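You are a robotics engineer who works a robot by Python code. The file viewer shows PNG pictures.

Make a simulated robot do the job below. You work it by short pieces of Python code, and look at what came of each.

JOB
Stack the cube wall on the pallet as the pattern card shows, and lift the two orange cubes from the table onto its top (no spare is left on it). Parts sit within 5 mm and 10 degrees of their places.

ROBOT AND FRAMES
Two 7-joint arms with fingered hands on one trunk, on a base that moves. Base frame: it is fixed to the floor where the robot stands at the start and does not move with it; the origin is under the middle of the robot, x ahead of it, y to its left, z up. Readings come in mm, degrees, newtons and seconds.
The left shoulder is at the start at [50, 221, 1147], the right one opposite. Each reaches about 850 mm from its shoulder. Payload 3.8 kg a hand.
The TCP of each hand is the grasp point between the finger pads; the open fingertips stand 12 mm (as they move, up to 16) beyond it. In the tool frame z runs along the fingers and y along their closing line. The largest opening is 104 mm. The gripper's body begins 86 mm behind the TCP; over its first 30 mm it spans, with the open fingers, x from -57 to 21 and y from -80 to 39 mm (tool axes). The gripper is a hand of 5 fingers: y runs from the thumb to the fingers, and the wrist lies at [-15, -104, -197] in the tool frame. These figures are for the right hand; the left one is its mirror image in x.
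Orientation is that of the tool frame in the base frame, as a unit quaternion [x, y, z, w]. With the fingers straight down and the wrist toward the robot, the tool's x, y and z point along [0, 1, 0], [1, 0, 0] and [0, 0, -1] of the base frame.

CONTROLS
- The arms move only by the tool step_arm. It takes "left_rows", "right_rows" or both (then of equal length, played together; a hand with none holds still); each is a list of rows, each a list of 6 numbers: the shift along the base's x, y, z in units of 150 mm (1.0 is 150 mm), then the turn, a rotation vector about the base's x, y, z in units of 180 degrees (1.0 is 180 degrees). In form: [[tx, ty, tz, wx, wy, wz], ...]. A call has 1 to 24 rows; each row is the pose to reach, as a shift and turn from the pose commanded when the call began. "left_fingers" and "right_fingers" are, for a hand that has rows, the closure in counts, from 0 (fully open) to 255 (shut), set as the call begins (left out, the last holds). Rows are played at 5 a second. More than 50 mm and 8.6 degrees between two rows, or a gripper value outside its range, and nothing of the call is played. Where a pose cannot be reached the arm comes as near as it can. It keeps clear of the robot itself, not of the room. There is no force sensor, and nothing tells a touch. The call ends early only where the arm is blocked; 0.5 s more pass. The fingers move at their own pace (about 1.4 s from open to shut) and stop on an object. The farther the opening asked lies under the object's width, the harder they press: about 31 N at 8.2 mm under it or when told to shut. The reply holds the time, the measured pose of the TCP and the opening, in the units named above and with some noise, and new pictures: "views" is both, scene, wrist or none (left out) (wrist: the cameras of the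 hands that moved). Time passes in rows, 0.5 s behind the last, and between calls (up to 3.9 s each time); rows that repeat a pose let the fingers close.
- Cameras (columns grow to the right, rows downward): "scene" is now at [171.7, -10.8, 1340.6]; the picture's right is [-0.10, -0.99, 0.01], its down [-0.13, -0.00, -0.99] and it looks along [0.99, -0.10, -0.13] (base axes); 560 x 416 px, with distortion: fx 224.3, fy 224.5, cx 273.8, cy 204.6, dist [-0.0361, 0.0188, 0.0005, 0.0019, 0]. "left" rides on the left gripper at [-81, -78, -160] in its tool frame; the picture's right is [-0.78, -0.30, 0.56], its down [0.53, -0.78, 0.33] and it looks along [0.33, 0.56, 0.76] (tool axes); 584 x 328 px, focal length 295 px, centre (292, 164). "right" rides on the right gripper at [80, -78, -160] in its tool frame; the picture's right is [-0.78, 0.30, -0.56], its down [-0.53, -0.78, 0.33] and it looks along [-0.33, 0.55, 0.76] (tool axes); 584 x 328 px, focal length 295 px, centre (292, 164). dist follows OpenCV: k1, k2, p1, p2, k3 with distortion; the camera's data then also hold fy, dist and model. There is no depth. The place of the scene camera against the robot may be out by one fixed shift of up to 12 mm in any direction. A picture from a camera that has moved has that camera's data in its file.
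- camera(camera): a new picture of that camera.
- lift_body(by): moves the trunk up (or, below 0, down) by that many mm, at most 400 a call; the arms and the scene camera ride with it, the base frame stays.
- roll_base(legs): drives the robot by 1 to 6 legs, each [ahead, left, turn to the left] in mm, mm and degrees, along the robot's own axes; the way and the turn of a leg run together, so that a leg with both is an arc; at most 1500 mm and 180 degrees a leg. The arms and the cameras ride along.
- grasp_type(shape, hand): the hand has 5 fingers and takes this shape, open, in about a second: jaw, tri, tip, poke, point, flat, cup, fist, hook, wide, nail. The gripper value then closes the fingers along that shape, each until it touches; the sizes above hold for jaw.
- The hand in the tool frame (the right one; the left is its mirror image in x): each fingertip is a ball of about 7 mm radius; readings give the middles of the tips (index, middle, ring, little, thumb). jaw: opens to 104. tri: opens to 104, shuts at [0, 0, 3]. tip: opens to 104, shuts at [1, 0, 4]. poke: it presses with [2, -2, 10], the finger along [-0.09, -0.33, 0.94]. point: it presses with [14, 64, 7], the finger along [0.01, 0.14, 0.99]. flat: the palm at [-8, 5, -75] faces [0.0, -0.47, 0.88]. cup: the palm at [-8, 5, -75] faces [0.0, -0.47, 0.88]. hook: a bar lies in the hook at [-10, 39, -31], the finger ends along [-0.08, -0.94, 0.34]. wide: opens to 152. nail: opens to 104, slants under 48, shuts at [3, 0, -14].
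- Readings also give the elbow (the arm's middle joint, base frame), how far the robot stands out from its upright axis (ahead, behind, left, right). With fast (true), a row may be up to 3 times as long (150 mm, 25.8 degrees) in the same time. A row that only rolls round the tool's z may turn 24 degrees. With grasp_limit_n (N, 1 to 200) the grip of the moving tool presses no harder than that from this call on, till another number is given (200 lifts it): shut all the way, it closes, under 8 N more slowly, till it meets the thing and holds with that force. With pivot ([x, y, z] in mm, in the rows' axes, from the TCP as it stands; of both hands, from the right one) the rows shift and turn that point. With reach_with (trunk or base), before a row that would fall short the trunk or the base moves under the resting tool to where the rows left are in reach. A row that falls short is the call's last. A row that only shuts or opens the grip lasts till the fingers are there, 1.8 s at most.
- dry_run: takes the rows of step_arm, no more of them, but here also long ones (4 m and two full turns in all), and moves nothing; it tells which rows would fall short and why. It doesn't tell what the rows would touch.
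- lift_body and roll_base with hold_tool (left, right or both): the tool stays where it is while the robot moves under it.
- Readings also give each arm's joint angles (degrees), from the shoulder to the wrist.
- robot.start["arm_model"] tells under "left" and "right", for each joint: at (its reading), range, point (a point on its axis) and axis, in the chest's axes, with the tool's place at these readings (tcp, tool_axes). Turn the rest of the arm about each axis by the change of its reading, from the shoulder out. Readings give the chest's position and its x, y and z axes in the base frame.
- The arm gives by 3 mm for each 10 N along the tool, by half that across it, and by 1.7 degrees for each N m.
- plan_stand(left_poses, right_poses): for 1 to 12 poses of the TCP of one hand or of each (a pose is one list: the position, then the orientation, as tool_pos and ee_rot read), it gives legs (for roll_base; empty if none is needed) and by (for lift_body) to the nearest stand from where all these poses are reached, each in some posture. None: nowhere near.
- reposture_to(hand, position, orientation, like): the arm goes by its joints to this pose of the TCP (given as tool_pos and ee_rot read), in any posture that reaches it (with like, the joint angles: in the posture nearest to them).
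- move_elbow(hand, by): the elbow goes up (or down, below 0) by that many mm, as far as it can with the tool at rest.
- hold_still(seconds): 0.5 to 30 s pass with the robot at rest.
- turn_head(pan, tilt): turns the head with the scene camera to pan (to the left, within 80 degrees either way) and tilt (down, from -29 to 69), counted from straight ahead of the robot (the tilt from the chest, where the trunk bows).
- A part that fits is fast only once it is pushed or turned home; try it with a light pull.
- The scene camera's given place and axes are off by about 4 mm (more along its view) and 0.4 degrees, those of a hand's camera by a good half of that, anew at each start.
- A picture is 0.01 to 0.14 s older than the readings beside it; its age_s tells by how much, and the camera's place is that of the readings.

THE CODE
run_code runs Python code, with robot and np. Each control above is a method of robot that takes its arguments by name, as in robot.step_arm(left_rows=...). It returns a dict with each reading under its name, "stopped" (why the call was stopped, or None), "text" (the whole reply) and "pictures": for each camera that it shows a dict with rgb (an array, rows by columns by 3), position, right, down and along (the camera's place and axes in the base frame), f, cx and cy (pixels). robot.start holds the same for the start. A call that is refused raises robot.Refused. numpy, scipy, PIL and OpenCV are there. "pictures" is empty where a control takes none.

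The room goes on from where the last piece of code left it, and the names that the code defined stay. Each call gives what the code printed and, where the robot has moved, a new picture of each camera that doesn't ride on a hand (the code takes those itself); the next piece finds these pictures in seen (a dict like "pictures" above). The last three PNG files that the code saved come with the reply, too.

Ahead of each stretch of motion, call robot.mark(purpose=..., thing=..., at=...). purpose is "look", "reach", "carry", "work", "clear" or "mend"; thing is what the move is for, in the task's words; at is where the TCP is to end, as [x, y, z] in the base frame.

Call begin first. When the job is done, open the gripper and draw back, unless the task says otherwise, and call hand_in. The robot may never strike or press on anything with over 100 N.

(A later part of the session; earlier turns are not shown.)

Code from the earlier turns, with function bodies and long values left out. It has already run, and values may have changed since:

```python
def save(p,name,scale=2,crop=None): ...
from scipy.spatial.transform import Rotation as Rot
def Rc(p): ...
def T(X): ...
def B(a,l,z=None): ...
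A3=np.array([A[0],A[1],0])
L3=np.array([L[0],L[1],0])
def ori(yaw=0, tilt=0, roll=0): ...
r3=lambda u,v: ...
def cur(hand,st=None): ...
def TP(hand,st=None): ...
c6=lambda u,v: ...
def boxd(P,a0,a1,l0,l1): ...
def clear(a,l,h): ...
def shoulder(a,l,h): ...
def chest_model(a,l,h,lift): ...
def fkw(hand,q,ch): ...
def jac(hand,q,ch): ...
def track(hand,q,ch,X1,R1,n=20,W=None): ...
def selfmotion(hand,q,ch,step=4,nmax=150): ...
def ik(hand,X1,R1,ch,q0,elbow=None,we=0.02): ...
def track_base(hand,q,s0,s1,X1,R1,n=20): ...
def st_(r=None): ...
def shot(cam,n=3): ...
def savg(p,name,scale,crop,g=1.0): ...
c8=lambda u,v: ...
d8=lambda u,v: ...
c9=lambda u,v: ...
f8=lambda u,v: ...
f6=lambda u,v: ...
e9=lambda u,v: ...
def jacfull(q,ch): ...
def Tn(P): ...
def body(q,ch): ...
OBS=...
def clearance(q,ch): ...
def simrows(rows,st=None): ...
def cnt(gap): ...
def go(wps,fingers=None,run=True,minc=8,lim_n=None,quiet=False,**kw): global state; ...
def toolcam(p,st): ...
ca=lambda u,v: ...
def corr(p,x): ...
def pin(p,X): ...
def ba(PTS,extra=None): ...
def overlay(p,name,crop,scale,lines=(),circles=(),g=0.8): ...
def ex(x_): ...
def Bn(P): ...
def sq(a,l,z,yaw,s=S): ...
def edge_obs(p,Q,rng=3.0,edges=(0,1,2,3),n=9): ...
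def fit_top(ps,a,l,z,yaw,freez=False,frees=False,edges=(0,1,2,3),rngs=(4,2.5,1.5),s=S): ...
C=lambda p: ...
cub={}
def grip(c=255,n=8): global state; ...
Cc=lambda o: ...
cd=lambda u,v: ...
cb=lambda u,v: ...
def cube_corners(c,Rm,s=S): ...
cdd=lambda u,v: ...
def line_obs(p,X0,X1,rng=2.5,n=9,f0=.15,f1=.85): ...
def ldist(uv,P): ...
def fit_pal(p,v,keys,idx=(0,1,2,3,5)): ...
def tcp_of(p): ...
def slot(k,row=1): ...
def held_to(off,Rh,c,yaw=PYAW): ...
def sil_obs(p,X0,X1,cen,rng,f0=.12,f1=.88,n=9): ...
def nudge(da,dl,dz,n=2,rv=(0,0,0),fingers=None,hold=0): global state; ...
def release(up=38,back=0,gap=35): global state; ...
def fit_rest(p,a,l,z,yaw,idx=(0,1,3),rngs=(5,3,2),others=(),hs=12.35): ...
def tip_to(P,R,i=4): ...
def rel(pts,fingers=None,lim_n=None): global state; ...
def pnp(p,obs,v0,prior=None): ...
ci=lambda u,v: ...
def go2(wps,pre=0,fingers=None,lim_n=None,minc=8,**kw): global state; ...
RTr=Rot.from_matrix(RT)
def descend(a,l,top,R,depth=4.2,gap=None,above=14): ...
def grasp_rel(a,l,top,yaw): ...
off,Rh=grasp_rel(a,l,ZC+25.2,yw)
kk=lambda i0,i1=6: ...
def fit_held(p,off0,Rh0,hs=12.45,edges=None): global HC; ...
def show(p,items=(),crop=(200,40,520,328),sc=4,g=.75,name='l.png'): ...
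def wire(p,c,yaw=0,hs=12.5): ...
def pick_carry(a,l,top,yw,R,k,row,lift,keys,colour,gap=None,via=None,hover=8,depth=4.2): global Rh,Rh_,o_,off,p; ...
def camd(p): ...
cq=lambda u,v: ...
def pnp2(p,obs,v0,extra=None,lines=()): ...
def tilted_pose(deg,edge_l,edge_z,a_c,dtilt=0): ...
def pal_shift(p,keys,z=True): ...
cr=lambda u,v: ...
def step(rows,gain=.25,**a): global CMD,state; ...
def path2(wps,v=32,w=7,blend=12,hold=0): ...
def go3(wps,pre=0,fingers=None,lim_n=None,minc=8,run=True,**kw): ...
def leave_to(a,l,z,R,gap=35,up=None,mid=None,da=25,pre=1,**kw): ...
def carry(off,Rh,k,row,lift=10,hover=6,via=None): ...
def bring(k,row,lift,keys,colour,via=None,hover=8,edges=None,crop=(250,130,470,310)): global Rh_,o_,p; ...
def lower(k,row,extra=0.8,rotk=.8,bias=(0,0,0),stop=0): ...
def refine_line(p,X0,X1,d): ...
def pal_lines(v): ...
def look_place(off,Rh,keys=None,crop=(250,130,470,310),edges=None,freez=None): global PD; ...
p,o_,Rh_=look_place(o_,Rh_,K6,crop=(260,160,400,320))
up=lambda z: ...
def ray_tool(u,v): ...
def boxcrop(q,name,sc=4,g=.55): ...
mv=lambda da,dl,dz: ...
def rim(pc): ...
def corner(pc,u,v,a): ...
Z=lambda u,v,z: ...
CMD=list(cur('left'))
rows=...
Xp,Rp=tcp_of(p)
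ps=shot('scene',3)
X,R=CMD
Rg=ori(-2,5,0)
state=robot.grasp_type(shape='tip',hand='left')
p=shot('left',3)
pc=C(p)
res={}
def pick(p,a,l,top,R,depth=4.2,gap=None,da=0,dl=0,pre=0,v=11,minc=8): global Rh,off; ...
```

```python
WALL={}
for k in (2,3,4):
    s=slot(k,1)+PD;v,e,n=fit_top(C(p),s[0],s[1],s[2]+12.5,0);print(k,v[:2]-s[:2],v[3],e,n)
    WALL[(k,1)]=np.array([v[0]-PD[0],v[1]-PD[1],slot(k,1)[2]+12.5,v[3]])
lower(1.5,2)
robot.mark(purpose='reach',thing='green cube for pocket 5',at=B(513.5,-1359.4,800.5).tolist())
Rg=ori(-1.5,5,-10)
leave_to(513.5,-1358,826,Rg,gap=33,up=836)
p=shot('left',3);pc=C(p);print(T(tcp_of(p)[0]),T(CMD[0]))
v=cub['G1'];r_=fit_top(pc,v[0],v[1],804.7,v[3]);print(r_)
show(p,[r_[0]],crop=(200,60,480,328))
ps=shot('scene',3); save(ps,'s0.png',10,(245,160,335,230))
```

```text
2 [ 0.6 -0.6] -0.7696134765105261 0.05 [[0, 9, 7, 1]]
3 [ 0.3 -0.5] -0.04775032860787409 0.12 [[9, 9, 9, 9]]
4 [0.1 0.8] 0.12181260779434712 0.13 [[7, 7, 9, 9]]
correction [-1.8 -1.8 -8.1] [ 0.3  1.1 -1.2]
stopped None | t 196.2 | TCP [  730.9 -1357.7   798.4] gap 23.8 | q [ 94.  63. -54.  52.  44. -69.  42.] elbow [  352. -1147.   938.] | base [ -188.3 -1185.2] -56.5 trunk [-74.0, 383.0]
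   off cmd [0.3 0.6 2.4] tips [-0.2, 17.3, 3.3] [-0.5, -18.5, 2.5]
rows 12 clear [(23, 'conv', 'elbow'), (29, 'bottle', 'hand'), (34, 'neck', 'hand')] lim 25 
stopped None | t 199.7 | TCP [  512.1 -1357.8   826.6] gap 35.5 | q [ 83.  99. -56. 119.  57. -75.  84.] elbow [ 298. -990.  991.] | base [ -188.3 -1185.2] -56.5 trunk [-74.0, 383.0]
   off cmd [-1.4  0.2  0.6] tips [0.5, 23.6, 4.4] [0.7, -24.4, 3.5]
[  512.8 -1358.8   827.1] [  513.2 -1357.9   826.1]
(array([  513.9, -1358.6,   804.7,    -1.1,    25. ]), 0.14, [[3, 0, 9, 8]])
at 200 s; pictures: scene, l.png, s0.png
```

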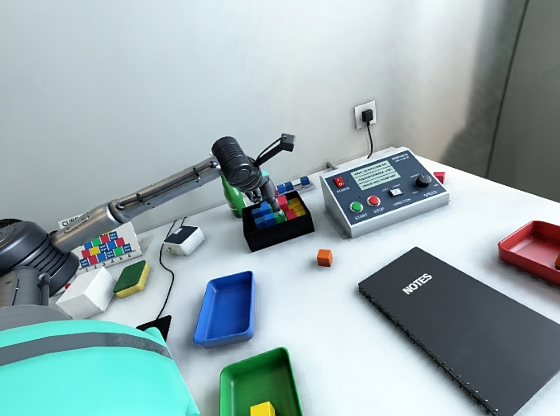

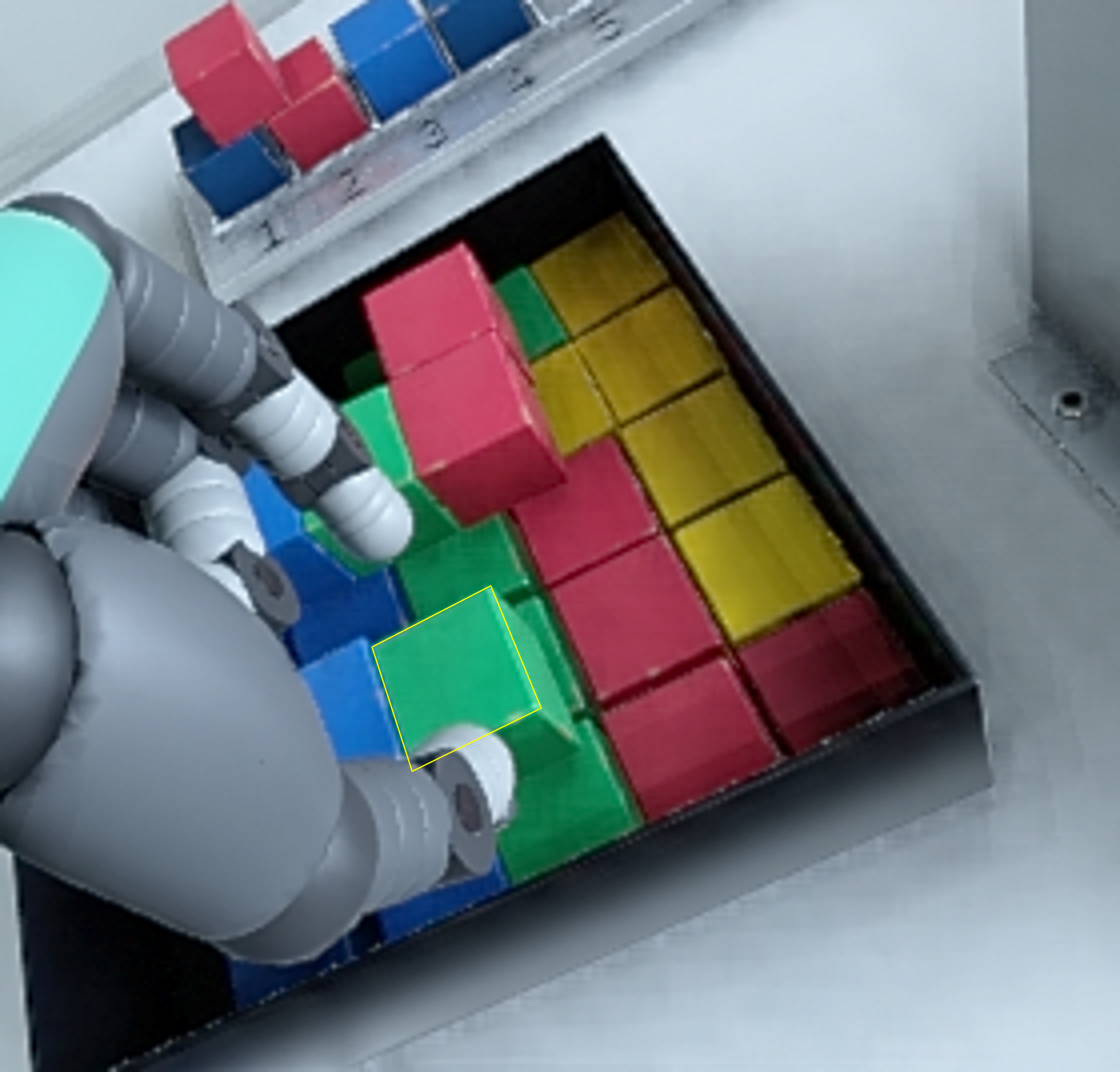

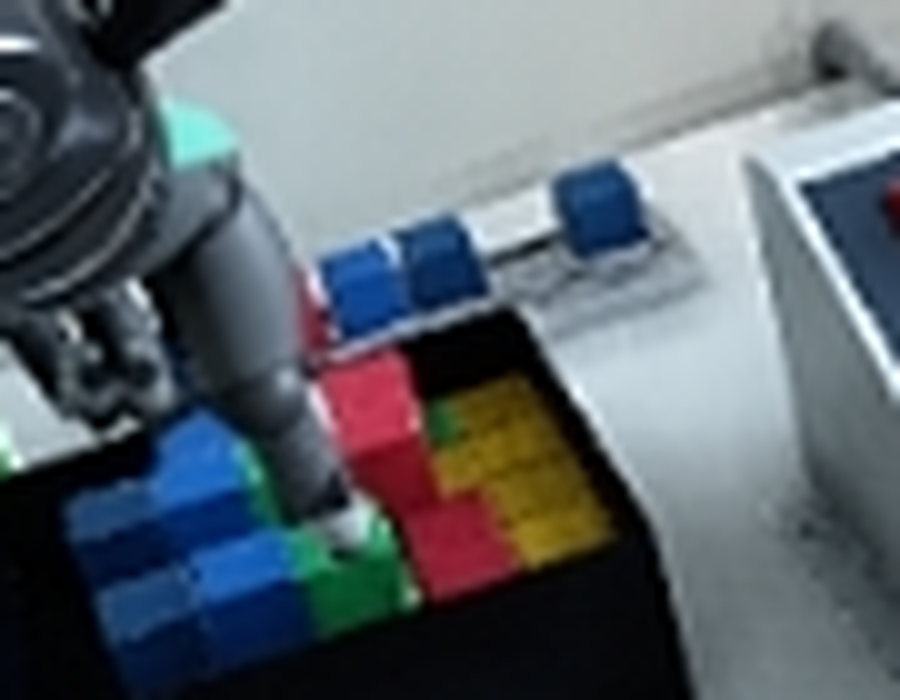

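```python
def carry(off,Rh,k,row,lift=10,hover=6,via=None,away=(0,0),zc=838):
    X,R=CMD;a,l,z=T(X);Xt,Rt=held_to(off,Rh,slot(k,row));at,lt,zt=T(Xt)
    zc=max(z+lift,zc);zo=zt+25+10
    wp=[(B(a+away[0],l+away[1],z+min(lift,28)),R,16)]+([(B(a+away[0]+8,l+away[1],zc),R)] if zc>z+min(lift,28)+1 else [])+(via or [])
    wp+=[(B(670,lt+(l-lt)*.08,max(zc,zo+6)),Rt),(B(at,lt,max(zo+6,zt+hover+6)),Rt,26),(B(at,lt,zt+hover),Rt,13)]
    return wp
def bring(k,row,lift,keys,colour,via=None,hover=8,edges=None,crop=(230,110,470,320),away=(0,0),zc=838,v=36):
    global p,o_,Rh_
    robot.mark(purpose='carry',thing=colour+' cube to its place in the wall',at=B(*slot(k,row)).tolist())
    go3(carry(off,Rh,k,row,lift=lift,hover=hover,via=via,away=away,zc=zc),pre=2,fingers=255,lim_n=9,v=v,blend=12)
    p,o_,Rh_=look_place(off,Rh,keys,edges=edges,crop=crop);print('to go',slot(k,row)+PD-HC[0])
pick(p,513.9,-1358.6,804.7,ori(-1.2,5,-10),gap=33)
bring(5,1,36,[('F',2),('F',3),('F',4),('F',5),('R',0)],'green',hover=29,away=(0,-4))
for k in (4,6):
    s=slot(k,1)+PD;v,e,n=fit_top(C(p),s[0],s[1],s[2]+12.5,0);print(k,v[:2]-s[:2],v[3],e,n)
```

```text
rows 4 clear [(13, 'box', 'hand'), (69, 'table', 'hand'), (70, 'conv', 'elbow')] lim 24 
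stopped None | t 201.0 | TCP [  513.8 -1357.4   800.1] gap 35.5 | q [ 80.  99. -58. 119.  54. -72.  87.] elbow [ 295. -993.  993.] | base [ -188.3 -1185.2] -56.5 trunk [-74.0, 383.0]
   off cmd [-0.1  0.1 -0.1] tips [0.5, 23.6, 4.4] [0.7, -24.4, 3.5]
rows 14 clear [(13, 'box', 'hand'), (16, 'conv', 'elbow'), (43, 'wall', 'hand')] lim 25 
stopped None | t 204.6 | TCP [  731.7 -1463.    801.7] gap 24.8 | q [101.  49. -55.  36.  43. -62.  46.] elbow [  346. -1223.   942.] | base [ -188.3 -1185.1] -56.5 trunk [-74.0, 383.0]
   off cmd [-0.1 -1.4  1.3] tips [-0.3, 17.3, 2.9] [0.1, -17.8, 3.2]
held off [ 0.9 -0.3  7.6] centre [  732.8 -1464.    795.1] rot [-0.1 -2.1  0.1] res 0.11 [9, 9, 9, 9, 9]
cam TCP - reply [ 0.8 -0.6  1.1] - cmd [ 0.7 -1.7  2.1]
pallet shift [-0.8 -0.6  1. ] 0.21
to go [ -1.5   1.3 -30.9]
4 [-1.3 -0.2] 7.374768552154314 0.04 [[3, 0, 0, 0]]
6 [-0.3 -0.3] 0.6584637914561966 0.16 [[0, 6, 6, 4]]
at 205 s; pictures: scene, l.png
```

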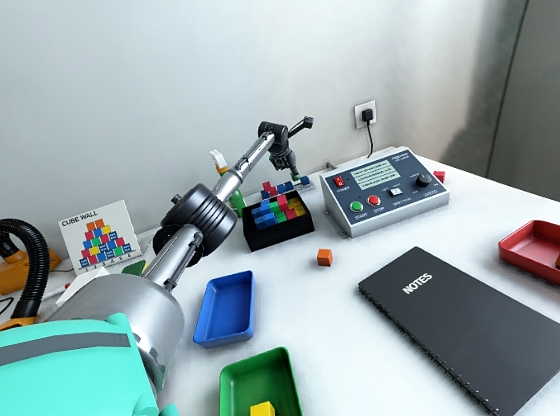

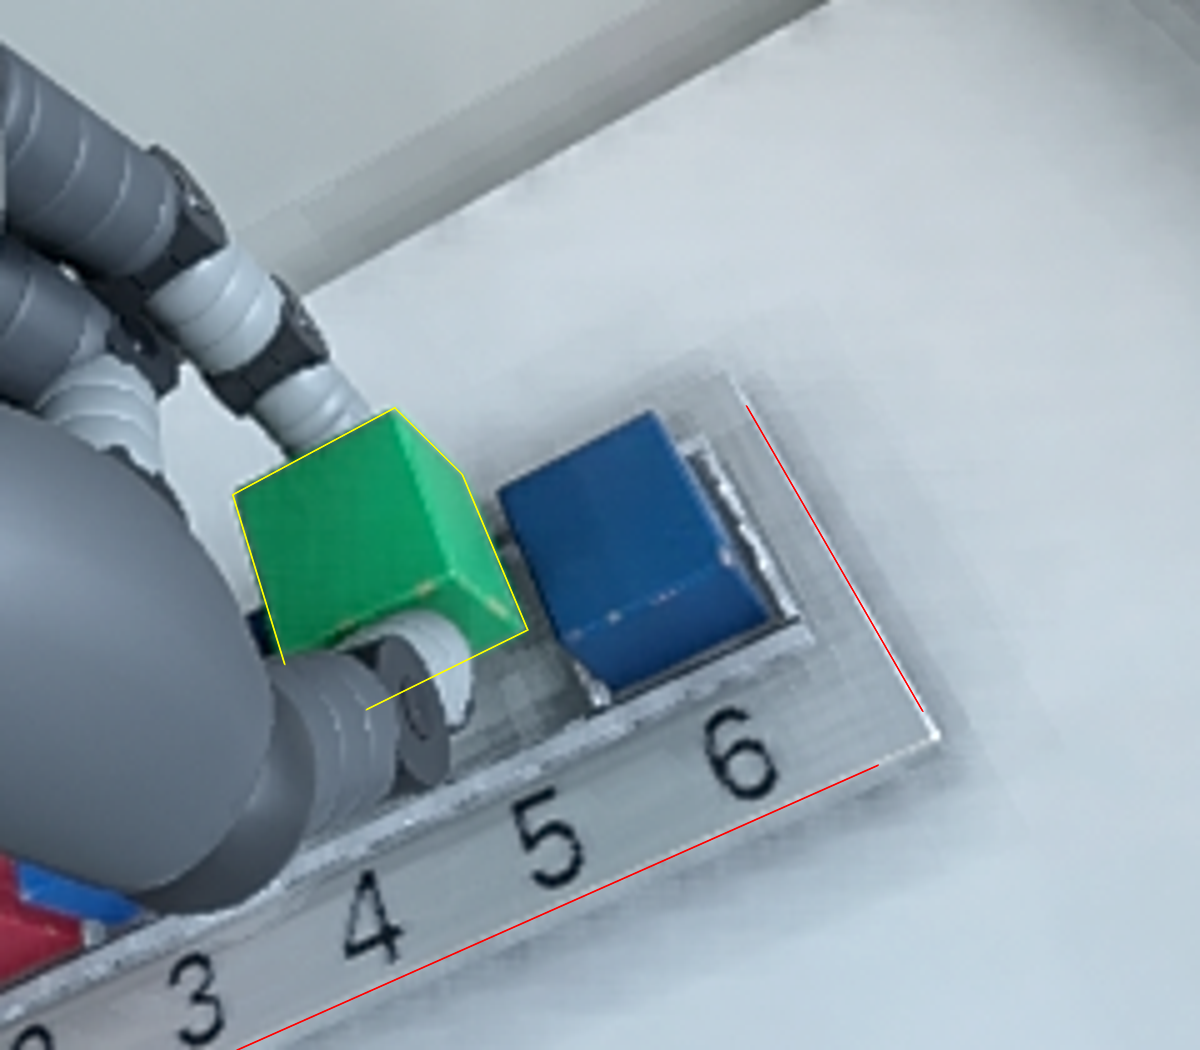

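```python
WALL[(6,1)]=np.array([slot(6,1)[0]-.3,slot(6,1)[1]-.3,slot(6,1)[2]+12.5,.5])
lower(5,1,extra=0,stop=6)
off,Rh=o_,Rh_
p,o_,Rh_=look_place(off,Rh,[('F',2),('F',3),('F',4),('F',5),('R',0),('c',6),('f',6),('f',4)],crop=(230,110,470,320));print('to go',slot(5,1)+PD-HC[0])
s=slot(6,1)+PD;v,e,n=fit_top(C(p),s[0],s[1],s[2]+12.5,0);print(v[:2]-s[:2],v[3],e,n)
```

```text
correction [ -1.5   1.3 -24.9] [ 0.1  1.7 -0.3]
stopped None | t 205.9 | TCP [  733.3 -1461.7   776.8] gap 24.7 | q [100.  47. -54.  32.  44. -60.  45.] elbow [  342. -1232.   937.] | base [ -188.3 -1185.1] -56.5 trunk [-74.0, 383.0]
   off cmd [ 2.8 -1.1  1. ] tips [-0.3, 17.3, 2.9] [-0.5, -18.2, 3.2]
held off [ 0.9 -0.2  7.7] centre [  733.5 -1462.6   769. ] rot [ 1.2 -0.7  1.8] res 0.14 [9, 9, 9, 9, 9]
cam TCP - reply [-0.  -0.4 -0.1] - cmd [ 2.5 -1.5  0.9]
pallet shift [-0.4 -0.1  0.3] 0.2
to go [-1.9  0.5 -5.6]
[-0.6 -0.2] 1.3644043623729432 0.22 [[0, 6, 9, 7]]
at 206 s; pictures: scene, l.png
```

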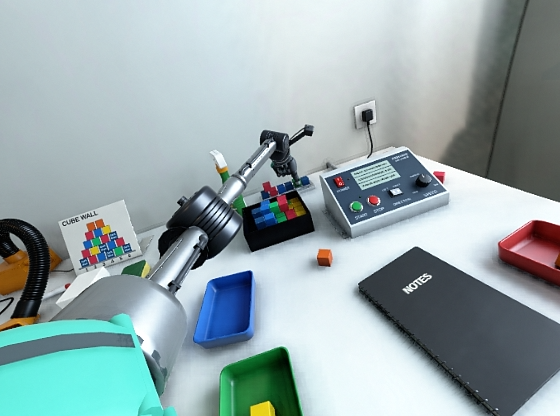

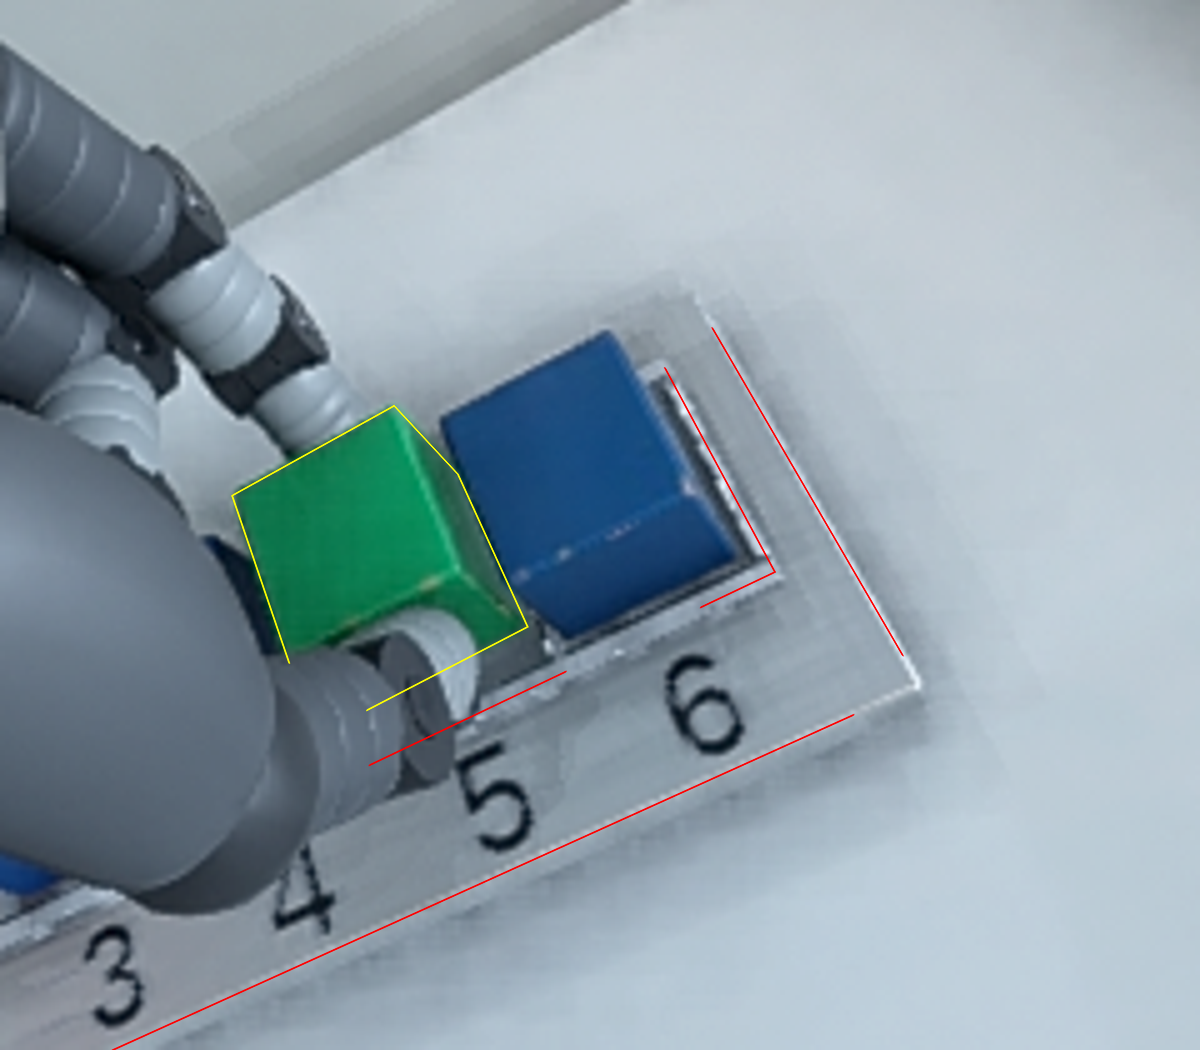

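```python
lower(5,1,extra=.6,rotk=.6,bias=(.3,0,0))
off,Rh=o_,Rh_
p,o_,Rh_=look_place(off,Rh,[('F',2),('F',3),('F',4),('F',5),('R',0),('c',6),('f',6),('f',4)],crop=(230,110,470,320));print('to go',slot(5,1)+PD-HC[0])
```

```text
correction [-1.6  0.5 -5.6] [-0.7  0.4 -1.2]
stopped None | t 206.8 | TCP [  729.6 -1458.8   771.9] gap 24.2 | q [ 98.  49. -54.  35.  46. -59.  44.] elbow [  345. -1219.   932.] | base [ -188.3 -1185.1] -56.5 trunk [-74.0, 383.0]
   off cmd [0.4 1.3 2.2] tips [-1.2, 17.4, 3.1] [-1.6, -16.9, 1.5]
held off [ 0.7 -0.1  4.6] centre [  730.3 -1460.9   767. ] rot [11.  -3.5  2.8] res 0.28 [9, 9, 8, 5, 9]
cam TCP - reply [ 0.5 -1.9 -0.2] - cmd [ 0.8 -0.7  1.8]
pallet shift [-0.3 -0.5  0.5] 0.18
to go [ 1.5 -1.7 -3.4]
at 207 s; pictures: scene, l.png
```

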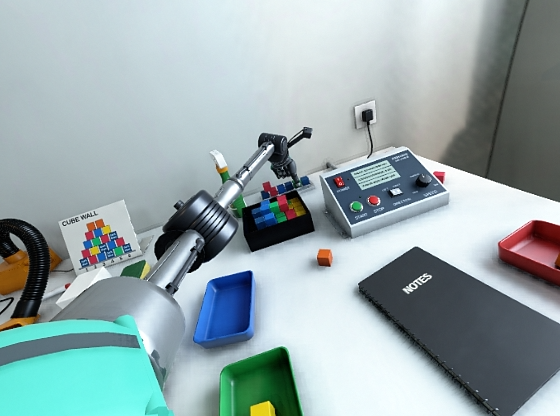

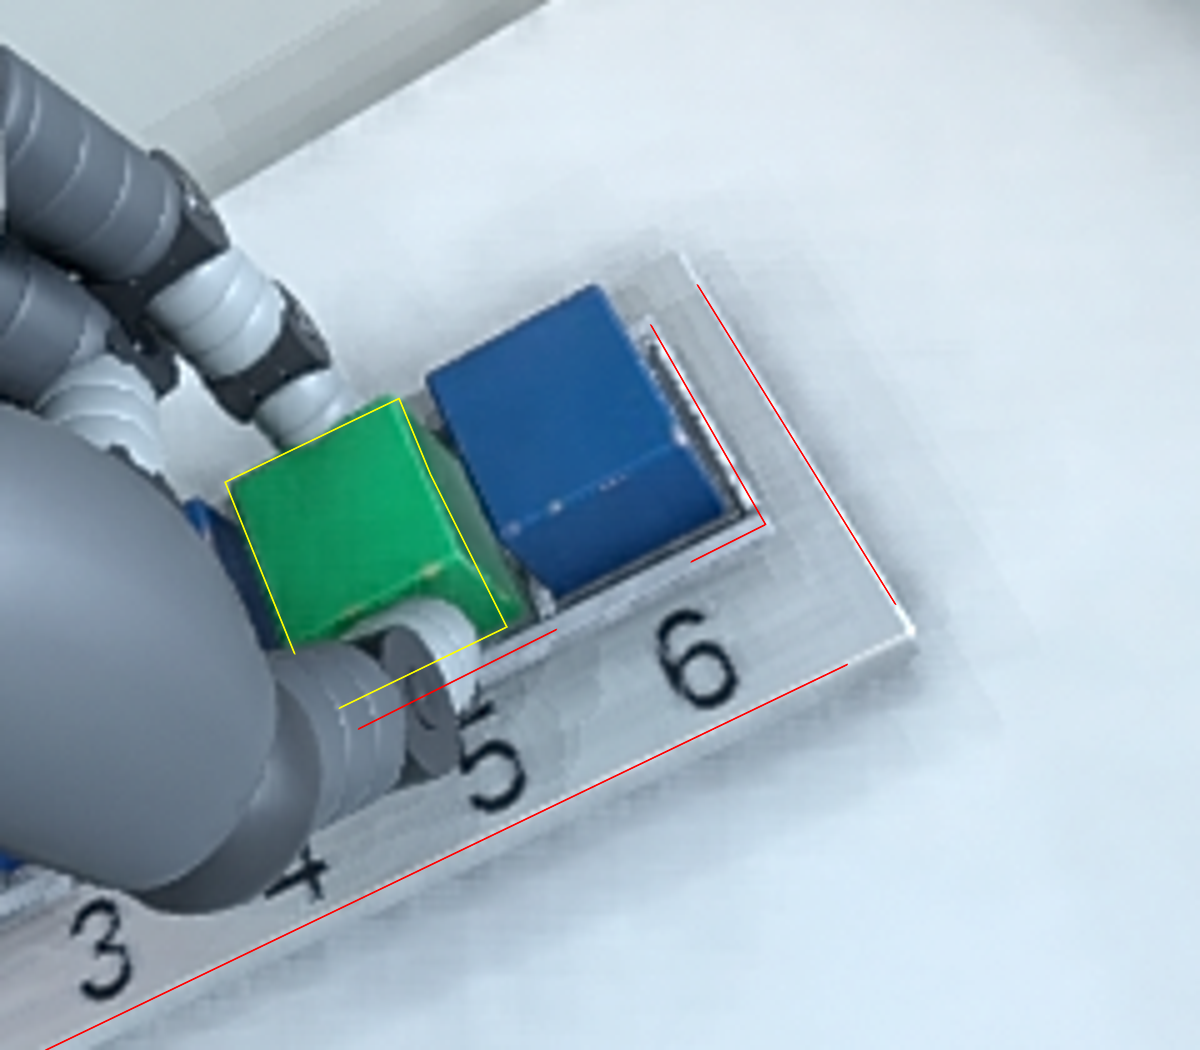

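```python
p=shot('left',6);pc=C(p)
overlay(pc,'l.png',(262,178,352,252),13,g=.6)
```

```text
at 207 s; pictures: l.png
```

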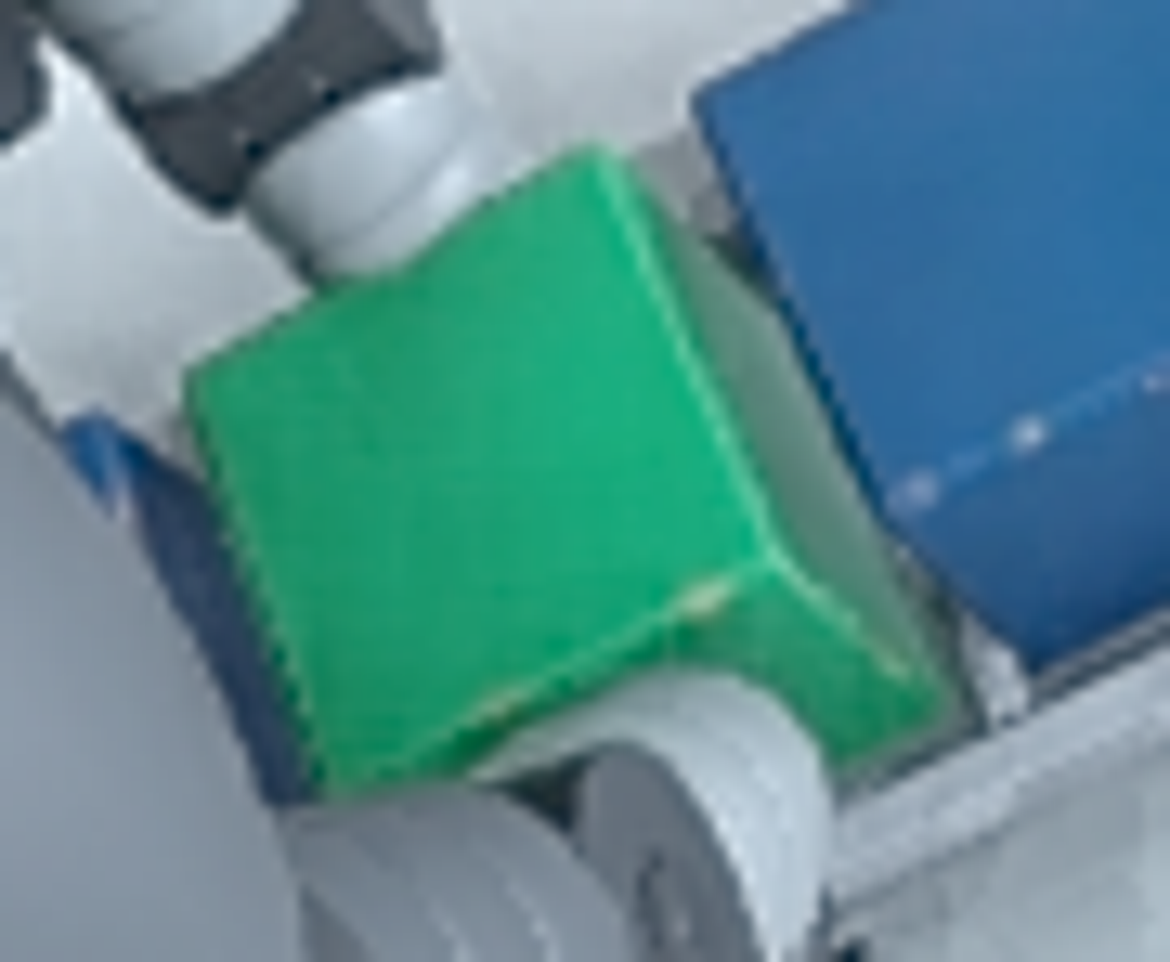

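```python
U=lambda u,v:np.array([262+u/13-.5,178+v/13-.5])
obs={(1,1,1):U(183,372),(1,-1,1):U(603,140),(-1,-1,1):U(770,560),(-1,-1,-1):U(952,712),(1,-1,-1):U(765,300)}
lines=[((1,1,1),(-1,1,1),[U(250,590),U(315,775)]),((-1,-1,-1),(-1,1,-1),[U(850,770)]),((-1,-1,1),(-1,1,1),[U(500,708)])]
v,f=pnp2(pc,obs,[731,-1461,765,0,0,0],lines=lines);print(v,np.round(f,2))
print(v[:3]-slot(5,1)-PD)
Xp,Rp=tcp_of(p);print('off',Rp.inv().apply(B(*v[:3])-Xp),'before',off)
```

```text
[  731.3 -1462.1   765.9    -1.2    -0.3    -0.2] [-0.2 -0.1 -0.5 -0.2  0.5  0.2 -0.1 -0.3  0.7  0.8 -0.1  0.2  0.7 -0.2]
[-0.5  0.4  2.3]
off [-0.3  0.9  5.9] before [ 0.9 -0.2  7.7]
at 207 s; pictures: none, as the robot has not moved
```

```python
robot.mark(purpose='reach',thing='blue cube for the second row',at=B(516.3,-1333.3,800.5).tolist())
Rg=ori(-1,5,-7)
leave_to(516.3,-1332,826,Rg,gap=33,up=836)
p=shot('left',4);pc=C(p);print(T(tcp_of(p)[0]),T(CMD[0]))
v=cub['B1'];r_=fit_top(pc,v[0],v[1],804.7,v[3]);print(r_)
show(p,[r_[0]],crop=(200,0,480,328))
ps=shot('scene',6); save(ps,'s0.png',14,(255,168,325,208))
```

```text
rows 14 clear [(20, 'conv', 'elbow'), (38, 'table', 'hand'), (42, 'box', 'hand')] lim 24 
stopped None | t 210.6 | TCP [  514.8 -1333.1   823.1] gap 31.4 | q [ 81. 102. -55. 120.  58. -75.  83.] elbow [ 290. -981. 1002.] | base [ -188.4 -1185.2] -56.5 trunk [-74.0, 383.0]
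   off cmd [-1.5 -1.1 -2.9] tips [-1.4, 23.4, 3.9] [-0.9, -23.8, 2.9]
[  516.2 -1333.4   824.8] [  515.9 -1332.3   825.3]
(array([  517.2, -1331.7,   804.7,    -1.8,    25. ]), 0.1, [[3, 0, 9, 8]])
at 211 s; pictures: scene, l.png, s0.png
```

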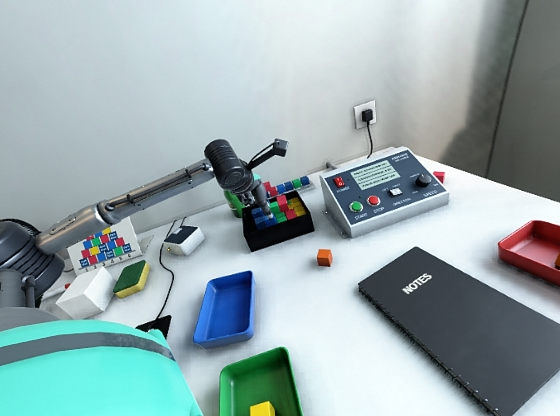

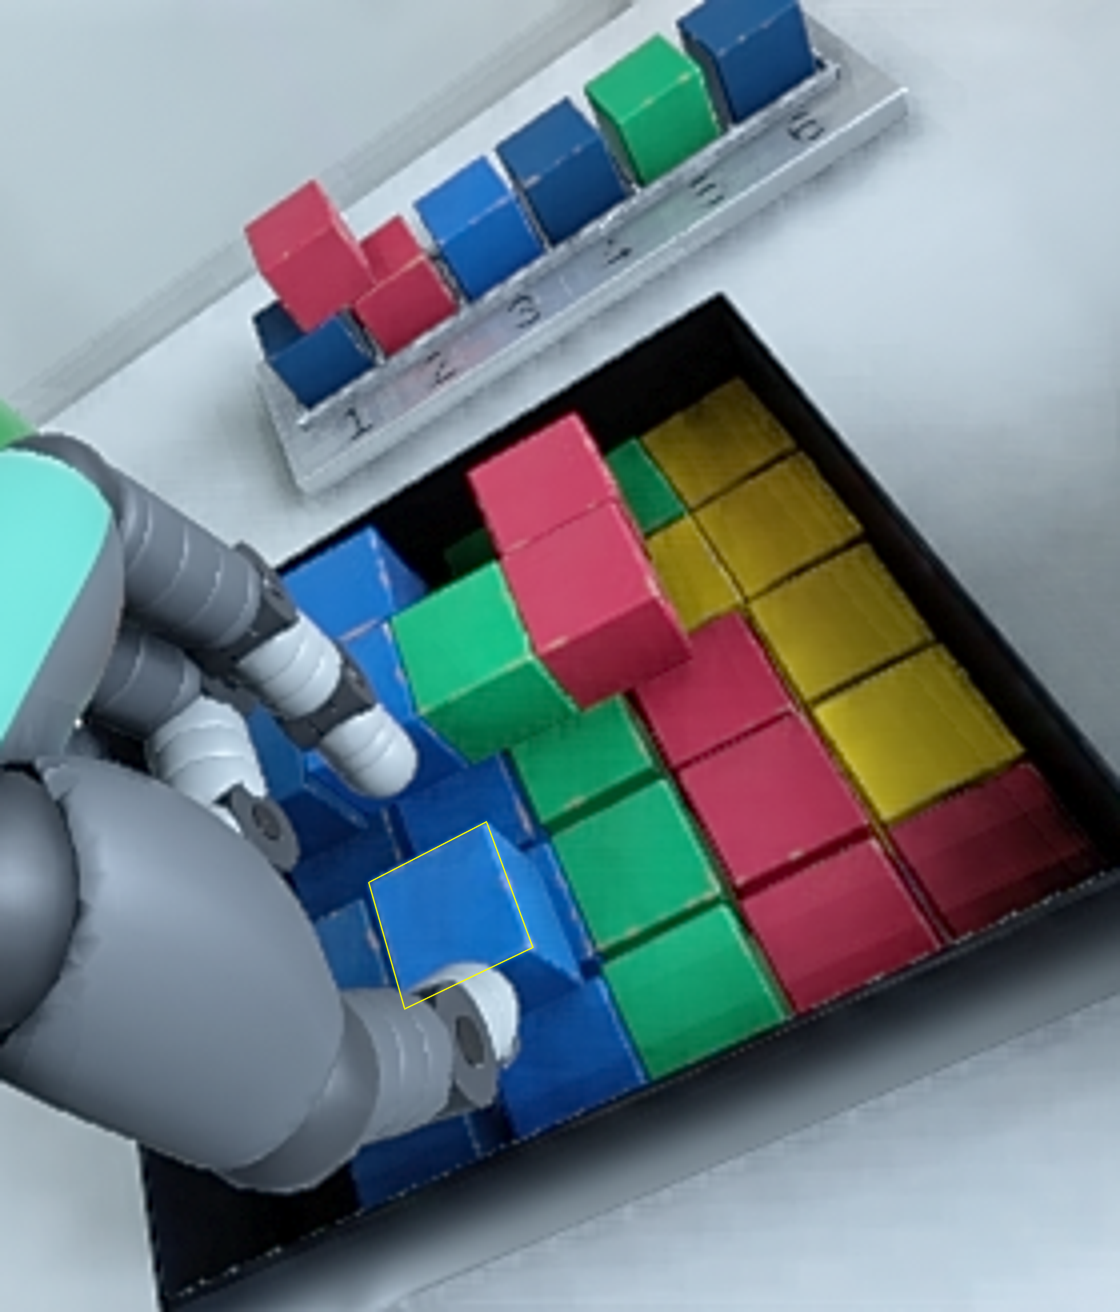

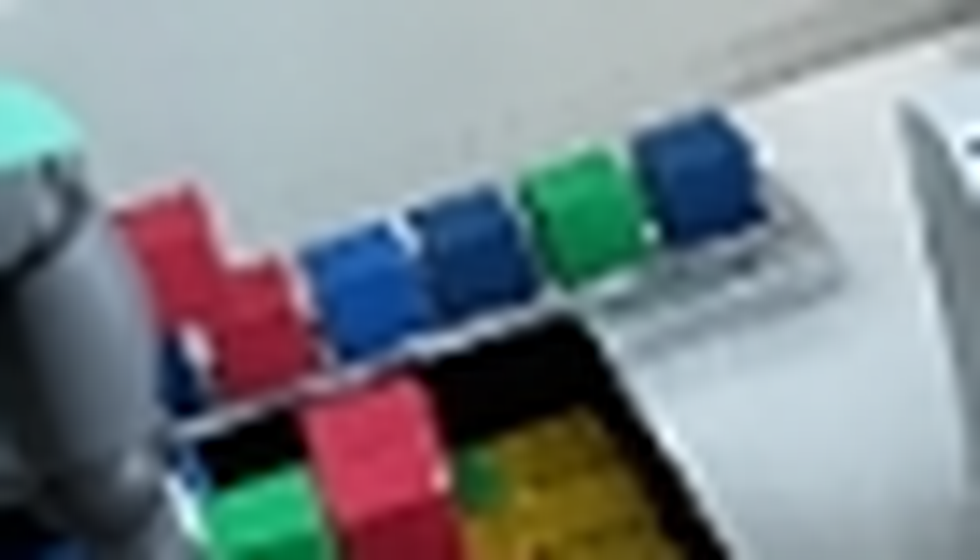

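```python
for k,row in ((3,1),(4,1),(5,1),(1.5,2)):
    s=slot(k,row);v,e,n=fit_top(pc,s[0],s[1],s[2]+12.5,0);print(k,v[:2]-s[:2],round(v[3],1),e,n, fit_rest(pc,*s,0)[0]-[*s,0])
overlay(pc,'a.png',(300,0,420,80),10,sum([wire(pc,slot(k,1)+[.5,0,0]) for k in(3,4,5,6)],[]),g=.7)
pick(p,517.2,-1331.7,804.7,ori(-1.5,5,-7),gap=33)
bring(4.5,2,38,[('F',2),('F',3),('F',4),('F',5),('R',0)],'blue',hover=8,away=(0,-4))
for k in (5,6):
    s=slot(k,1)+PD;v,e,n=fit_top(C(p),s[0],s[1],s[2]+12.5,0);print(k,v[:2]-s[:2],v[3],e,n)
```

```text
3 [-1.2 -0.2] -0.3 0.23 [[9, 6, 9, 9]] [ 1.1  1.8  0.  11.1]
4 [-1.1  0.9] 0.0 0.31 [[9, 4, 7, 9]] [ 0.4 -3.2  0.   2.4]
5 [-1.8  1.4] 1.0 0.26 [[9, 7, 9, 9]] [  0.7  -1.    0.  -10.2]
1.5 [0.4 0.9] -1.6 0.06 [[9, 1, 9, 9]] [ 1.8  1.1  0.  -2.5]
rows 4 clear [(14, 'box', 'hand'), (66, 'micro', 'elbow'), (70, 'table', 'hand')] lim 24 
stopped None | t 211.9 | TCP [  518.6 -1331.6   800.9] gap 31.4 | q [ 84. 102. -63. 120.  54. -72.  84.] elbow [ 290. -977.  999.] | base [ -188.4 -1185.2] -56.5 trunk [-74.0, 383.0]
   off cmd [ 1.8 -0.9  0.3] tips [-1.4, 23.4, 3.9] [-0.9, -23.8, 2.9]
rows 16 clear [(16, 'box', 'hand'), (25, 'conv', 'elbow'), (43, 'wall', 'hand')] lim 24 
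stopped None | t 216.3 | TCP [  735.  -1446.6   805.6] gap 19.9 | q [100.  49. -52.  37.  39. -64.  45.] elbow [  347. -1219.   947.] | base [ -188.4 -1185.2] -56.5 trunk [-74.0, 383.0]
   off cmd [3.2 0.3 1.1] tips [-0.6, 16.9, 3.9] [-0.5, -19.0, 3.2]
held off [ 0.6 -0.4  8.5] centre [  734.8 -1447.5   796.5] rot [-0.9 -1.2  0.4] res 0.07 [9, 9, 9, 9, 9]
cam TCP - reply [-0.6 -0.4 -0.6] - cmd [ 1.9 -0.2  0.2]
pallet shift [-0.2  0.5 -0.1] 0.14
to go [-2.8  0.9 -8.5]
5 [-1.   0.7] -1.0656081626352487 0.18 [[0, 9, 2, 0]]
6 [-0.2  0.6] 1.0371733197750586 0.18 [[0, 6, 8, 9]]
at 216 s; pictures: scene, a.png, l.png
```

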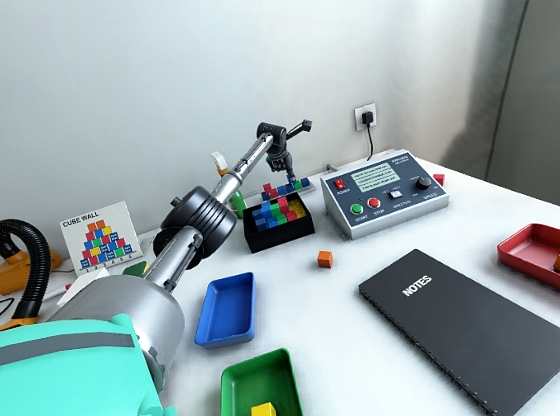

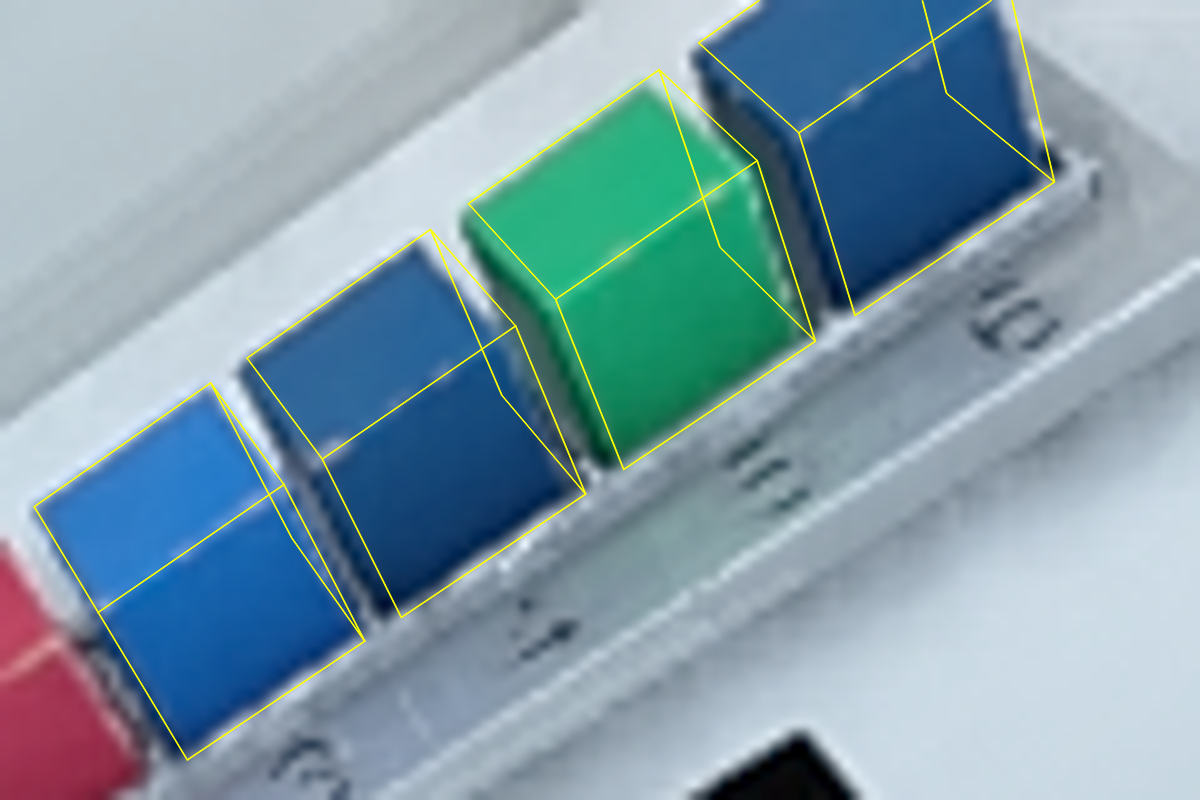

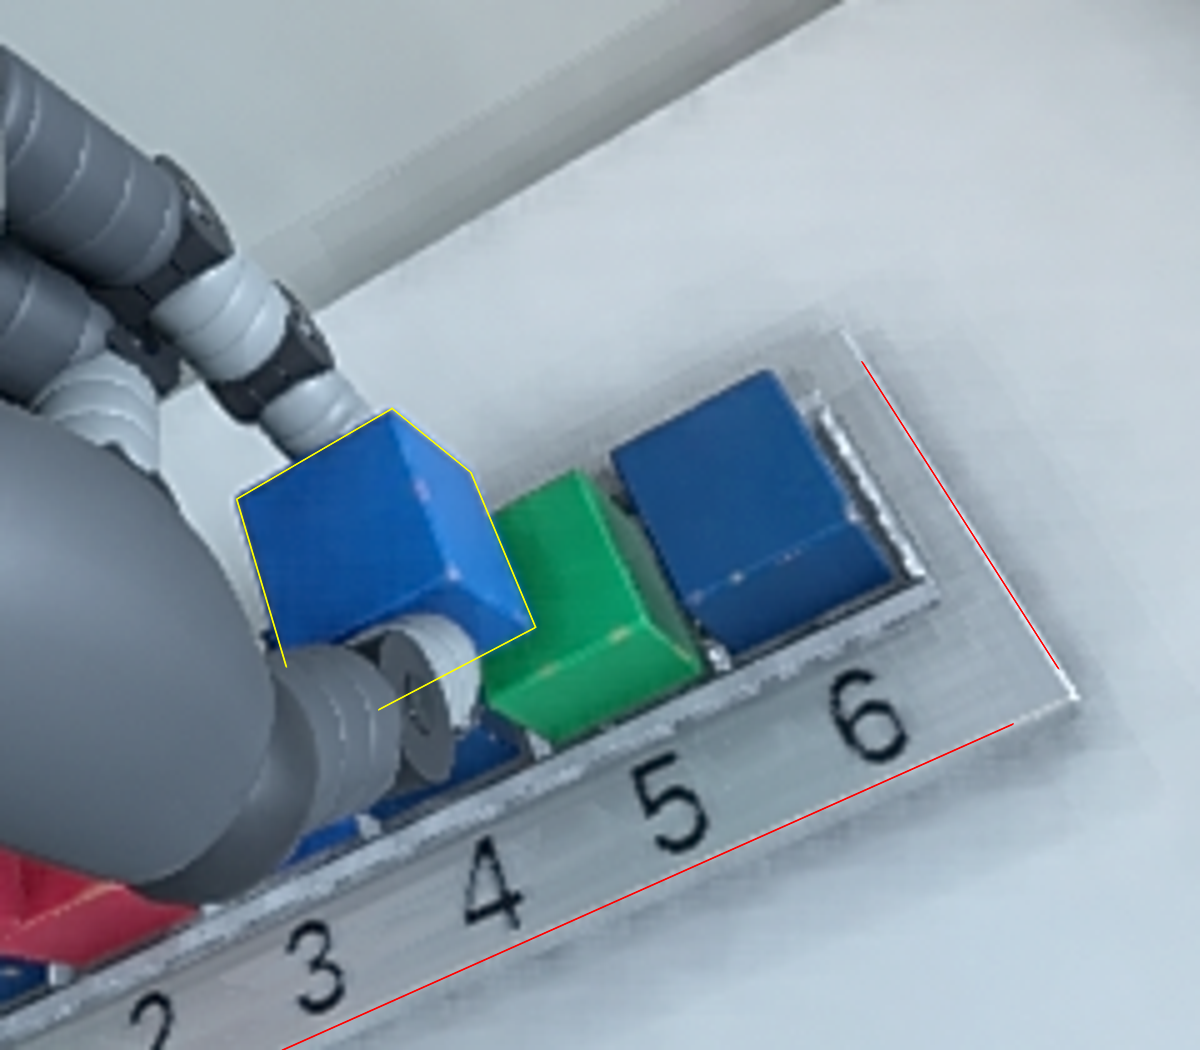

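```python
WALL[(5,1)]=np.array([slot(5,1)[0]-.6,slot(5,1)[1]+.2,slot(5,1)[2]+12.5,0])
lower(4.5,2,extra=-.2)
robot.mark(purpose='reach',thing='dark blue cube for the second row',at=B(514.5,-1306,800.5).tolist())
Rg=ori(0,5,-2)
leave_to(514.5,-1305,826,Rg,gap=33,up=836)
p=shot('left',4);pc=C(p);print(T(tcp_of(p)[0]),T(CMD[0]))
v=cub['N1'];r_=fit_top(pc,v[0],v[1],804.7,v[3]);print(r_)
show(p,[r_[0]],crop=(200,0,480,328))
def wallcheck(pc,items):
    for k,row in items:
        s=slot(k,row);v,e,n=fit_top(pc,s[0],s[1],s[2]+12.5,0);print((k,row),v[:2]-s[:2],round(v[3],1),e,n)
wallcheck(pc,[(3,1),(6,1),(1.5,2),(4.5,2)])
```

```text
correction [-2.8  0.9 -8.5] [ 0.7  0.9 -0.5]
stopped None | t 217.0 | TCP [  728.1 -1445.6   798.6] gap 19.9 | q [ 99.  49. -52.  38.  40. -64.  44.] elbow [  344. -1219.   942.] | base [ -188.4 -1185.2] -56.5 trunk [-74.0, 383.0]
   off cmd [-1.9  0.4  2.2] tips [-0.6, 16.9, 3.9] [-0.5, -19.0, 3.2]
rows 13 clear [(22, 'conv', 'elbow'), (36, 'bottle', 'hand'), (45, 'wall', 'hand')] lim 23 
stopped None | t 220.9 | TCP [  516.4 -1305.2   827. ] gap 31.5 | q [ 82. 104. -56. 121.  58. -79.  80.] elbow [ 283. -974. 1004.] | base [ -188.3 -1185.2] -56.5 trunk [-74.0, 383.0]
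   off cmd [ 1.9 -0.2  1. ] tips [-1.2, 23.4, 3.3] [-0.5, -25.5, 2.8]
[  517.9 -1306.    826.6] [  515.  -1305.    826.2]
(array([  515.8, -1305.3,   804.7,     0.1,    25. ]), 0.08, [[3, 0, 9, 7]])
(3, 1) [-3.6 -0.6] -2.0 0.14 [[1, 5, 5, 9]]
(6, 1) [0. 0.] 0.0 0.0 [[0, 0, 0, 0]]
(1.5, 2) [-0.4  0.5] -1.9 0.05 [[8, 0, 9, 9]]
(4.5, 2) [0. 0.] 0.0 0.0 [[0, 0, 0, 0]]
at 221 s; pictures: scene, l.png
```

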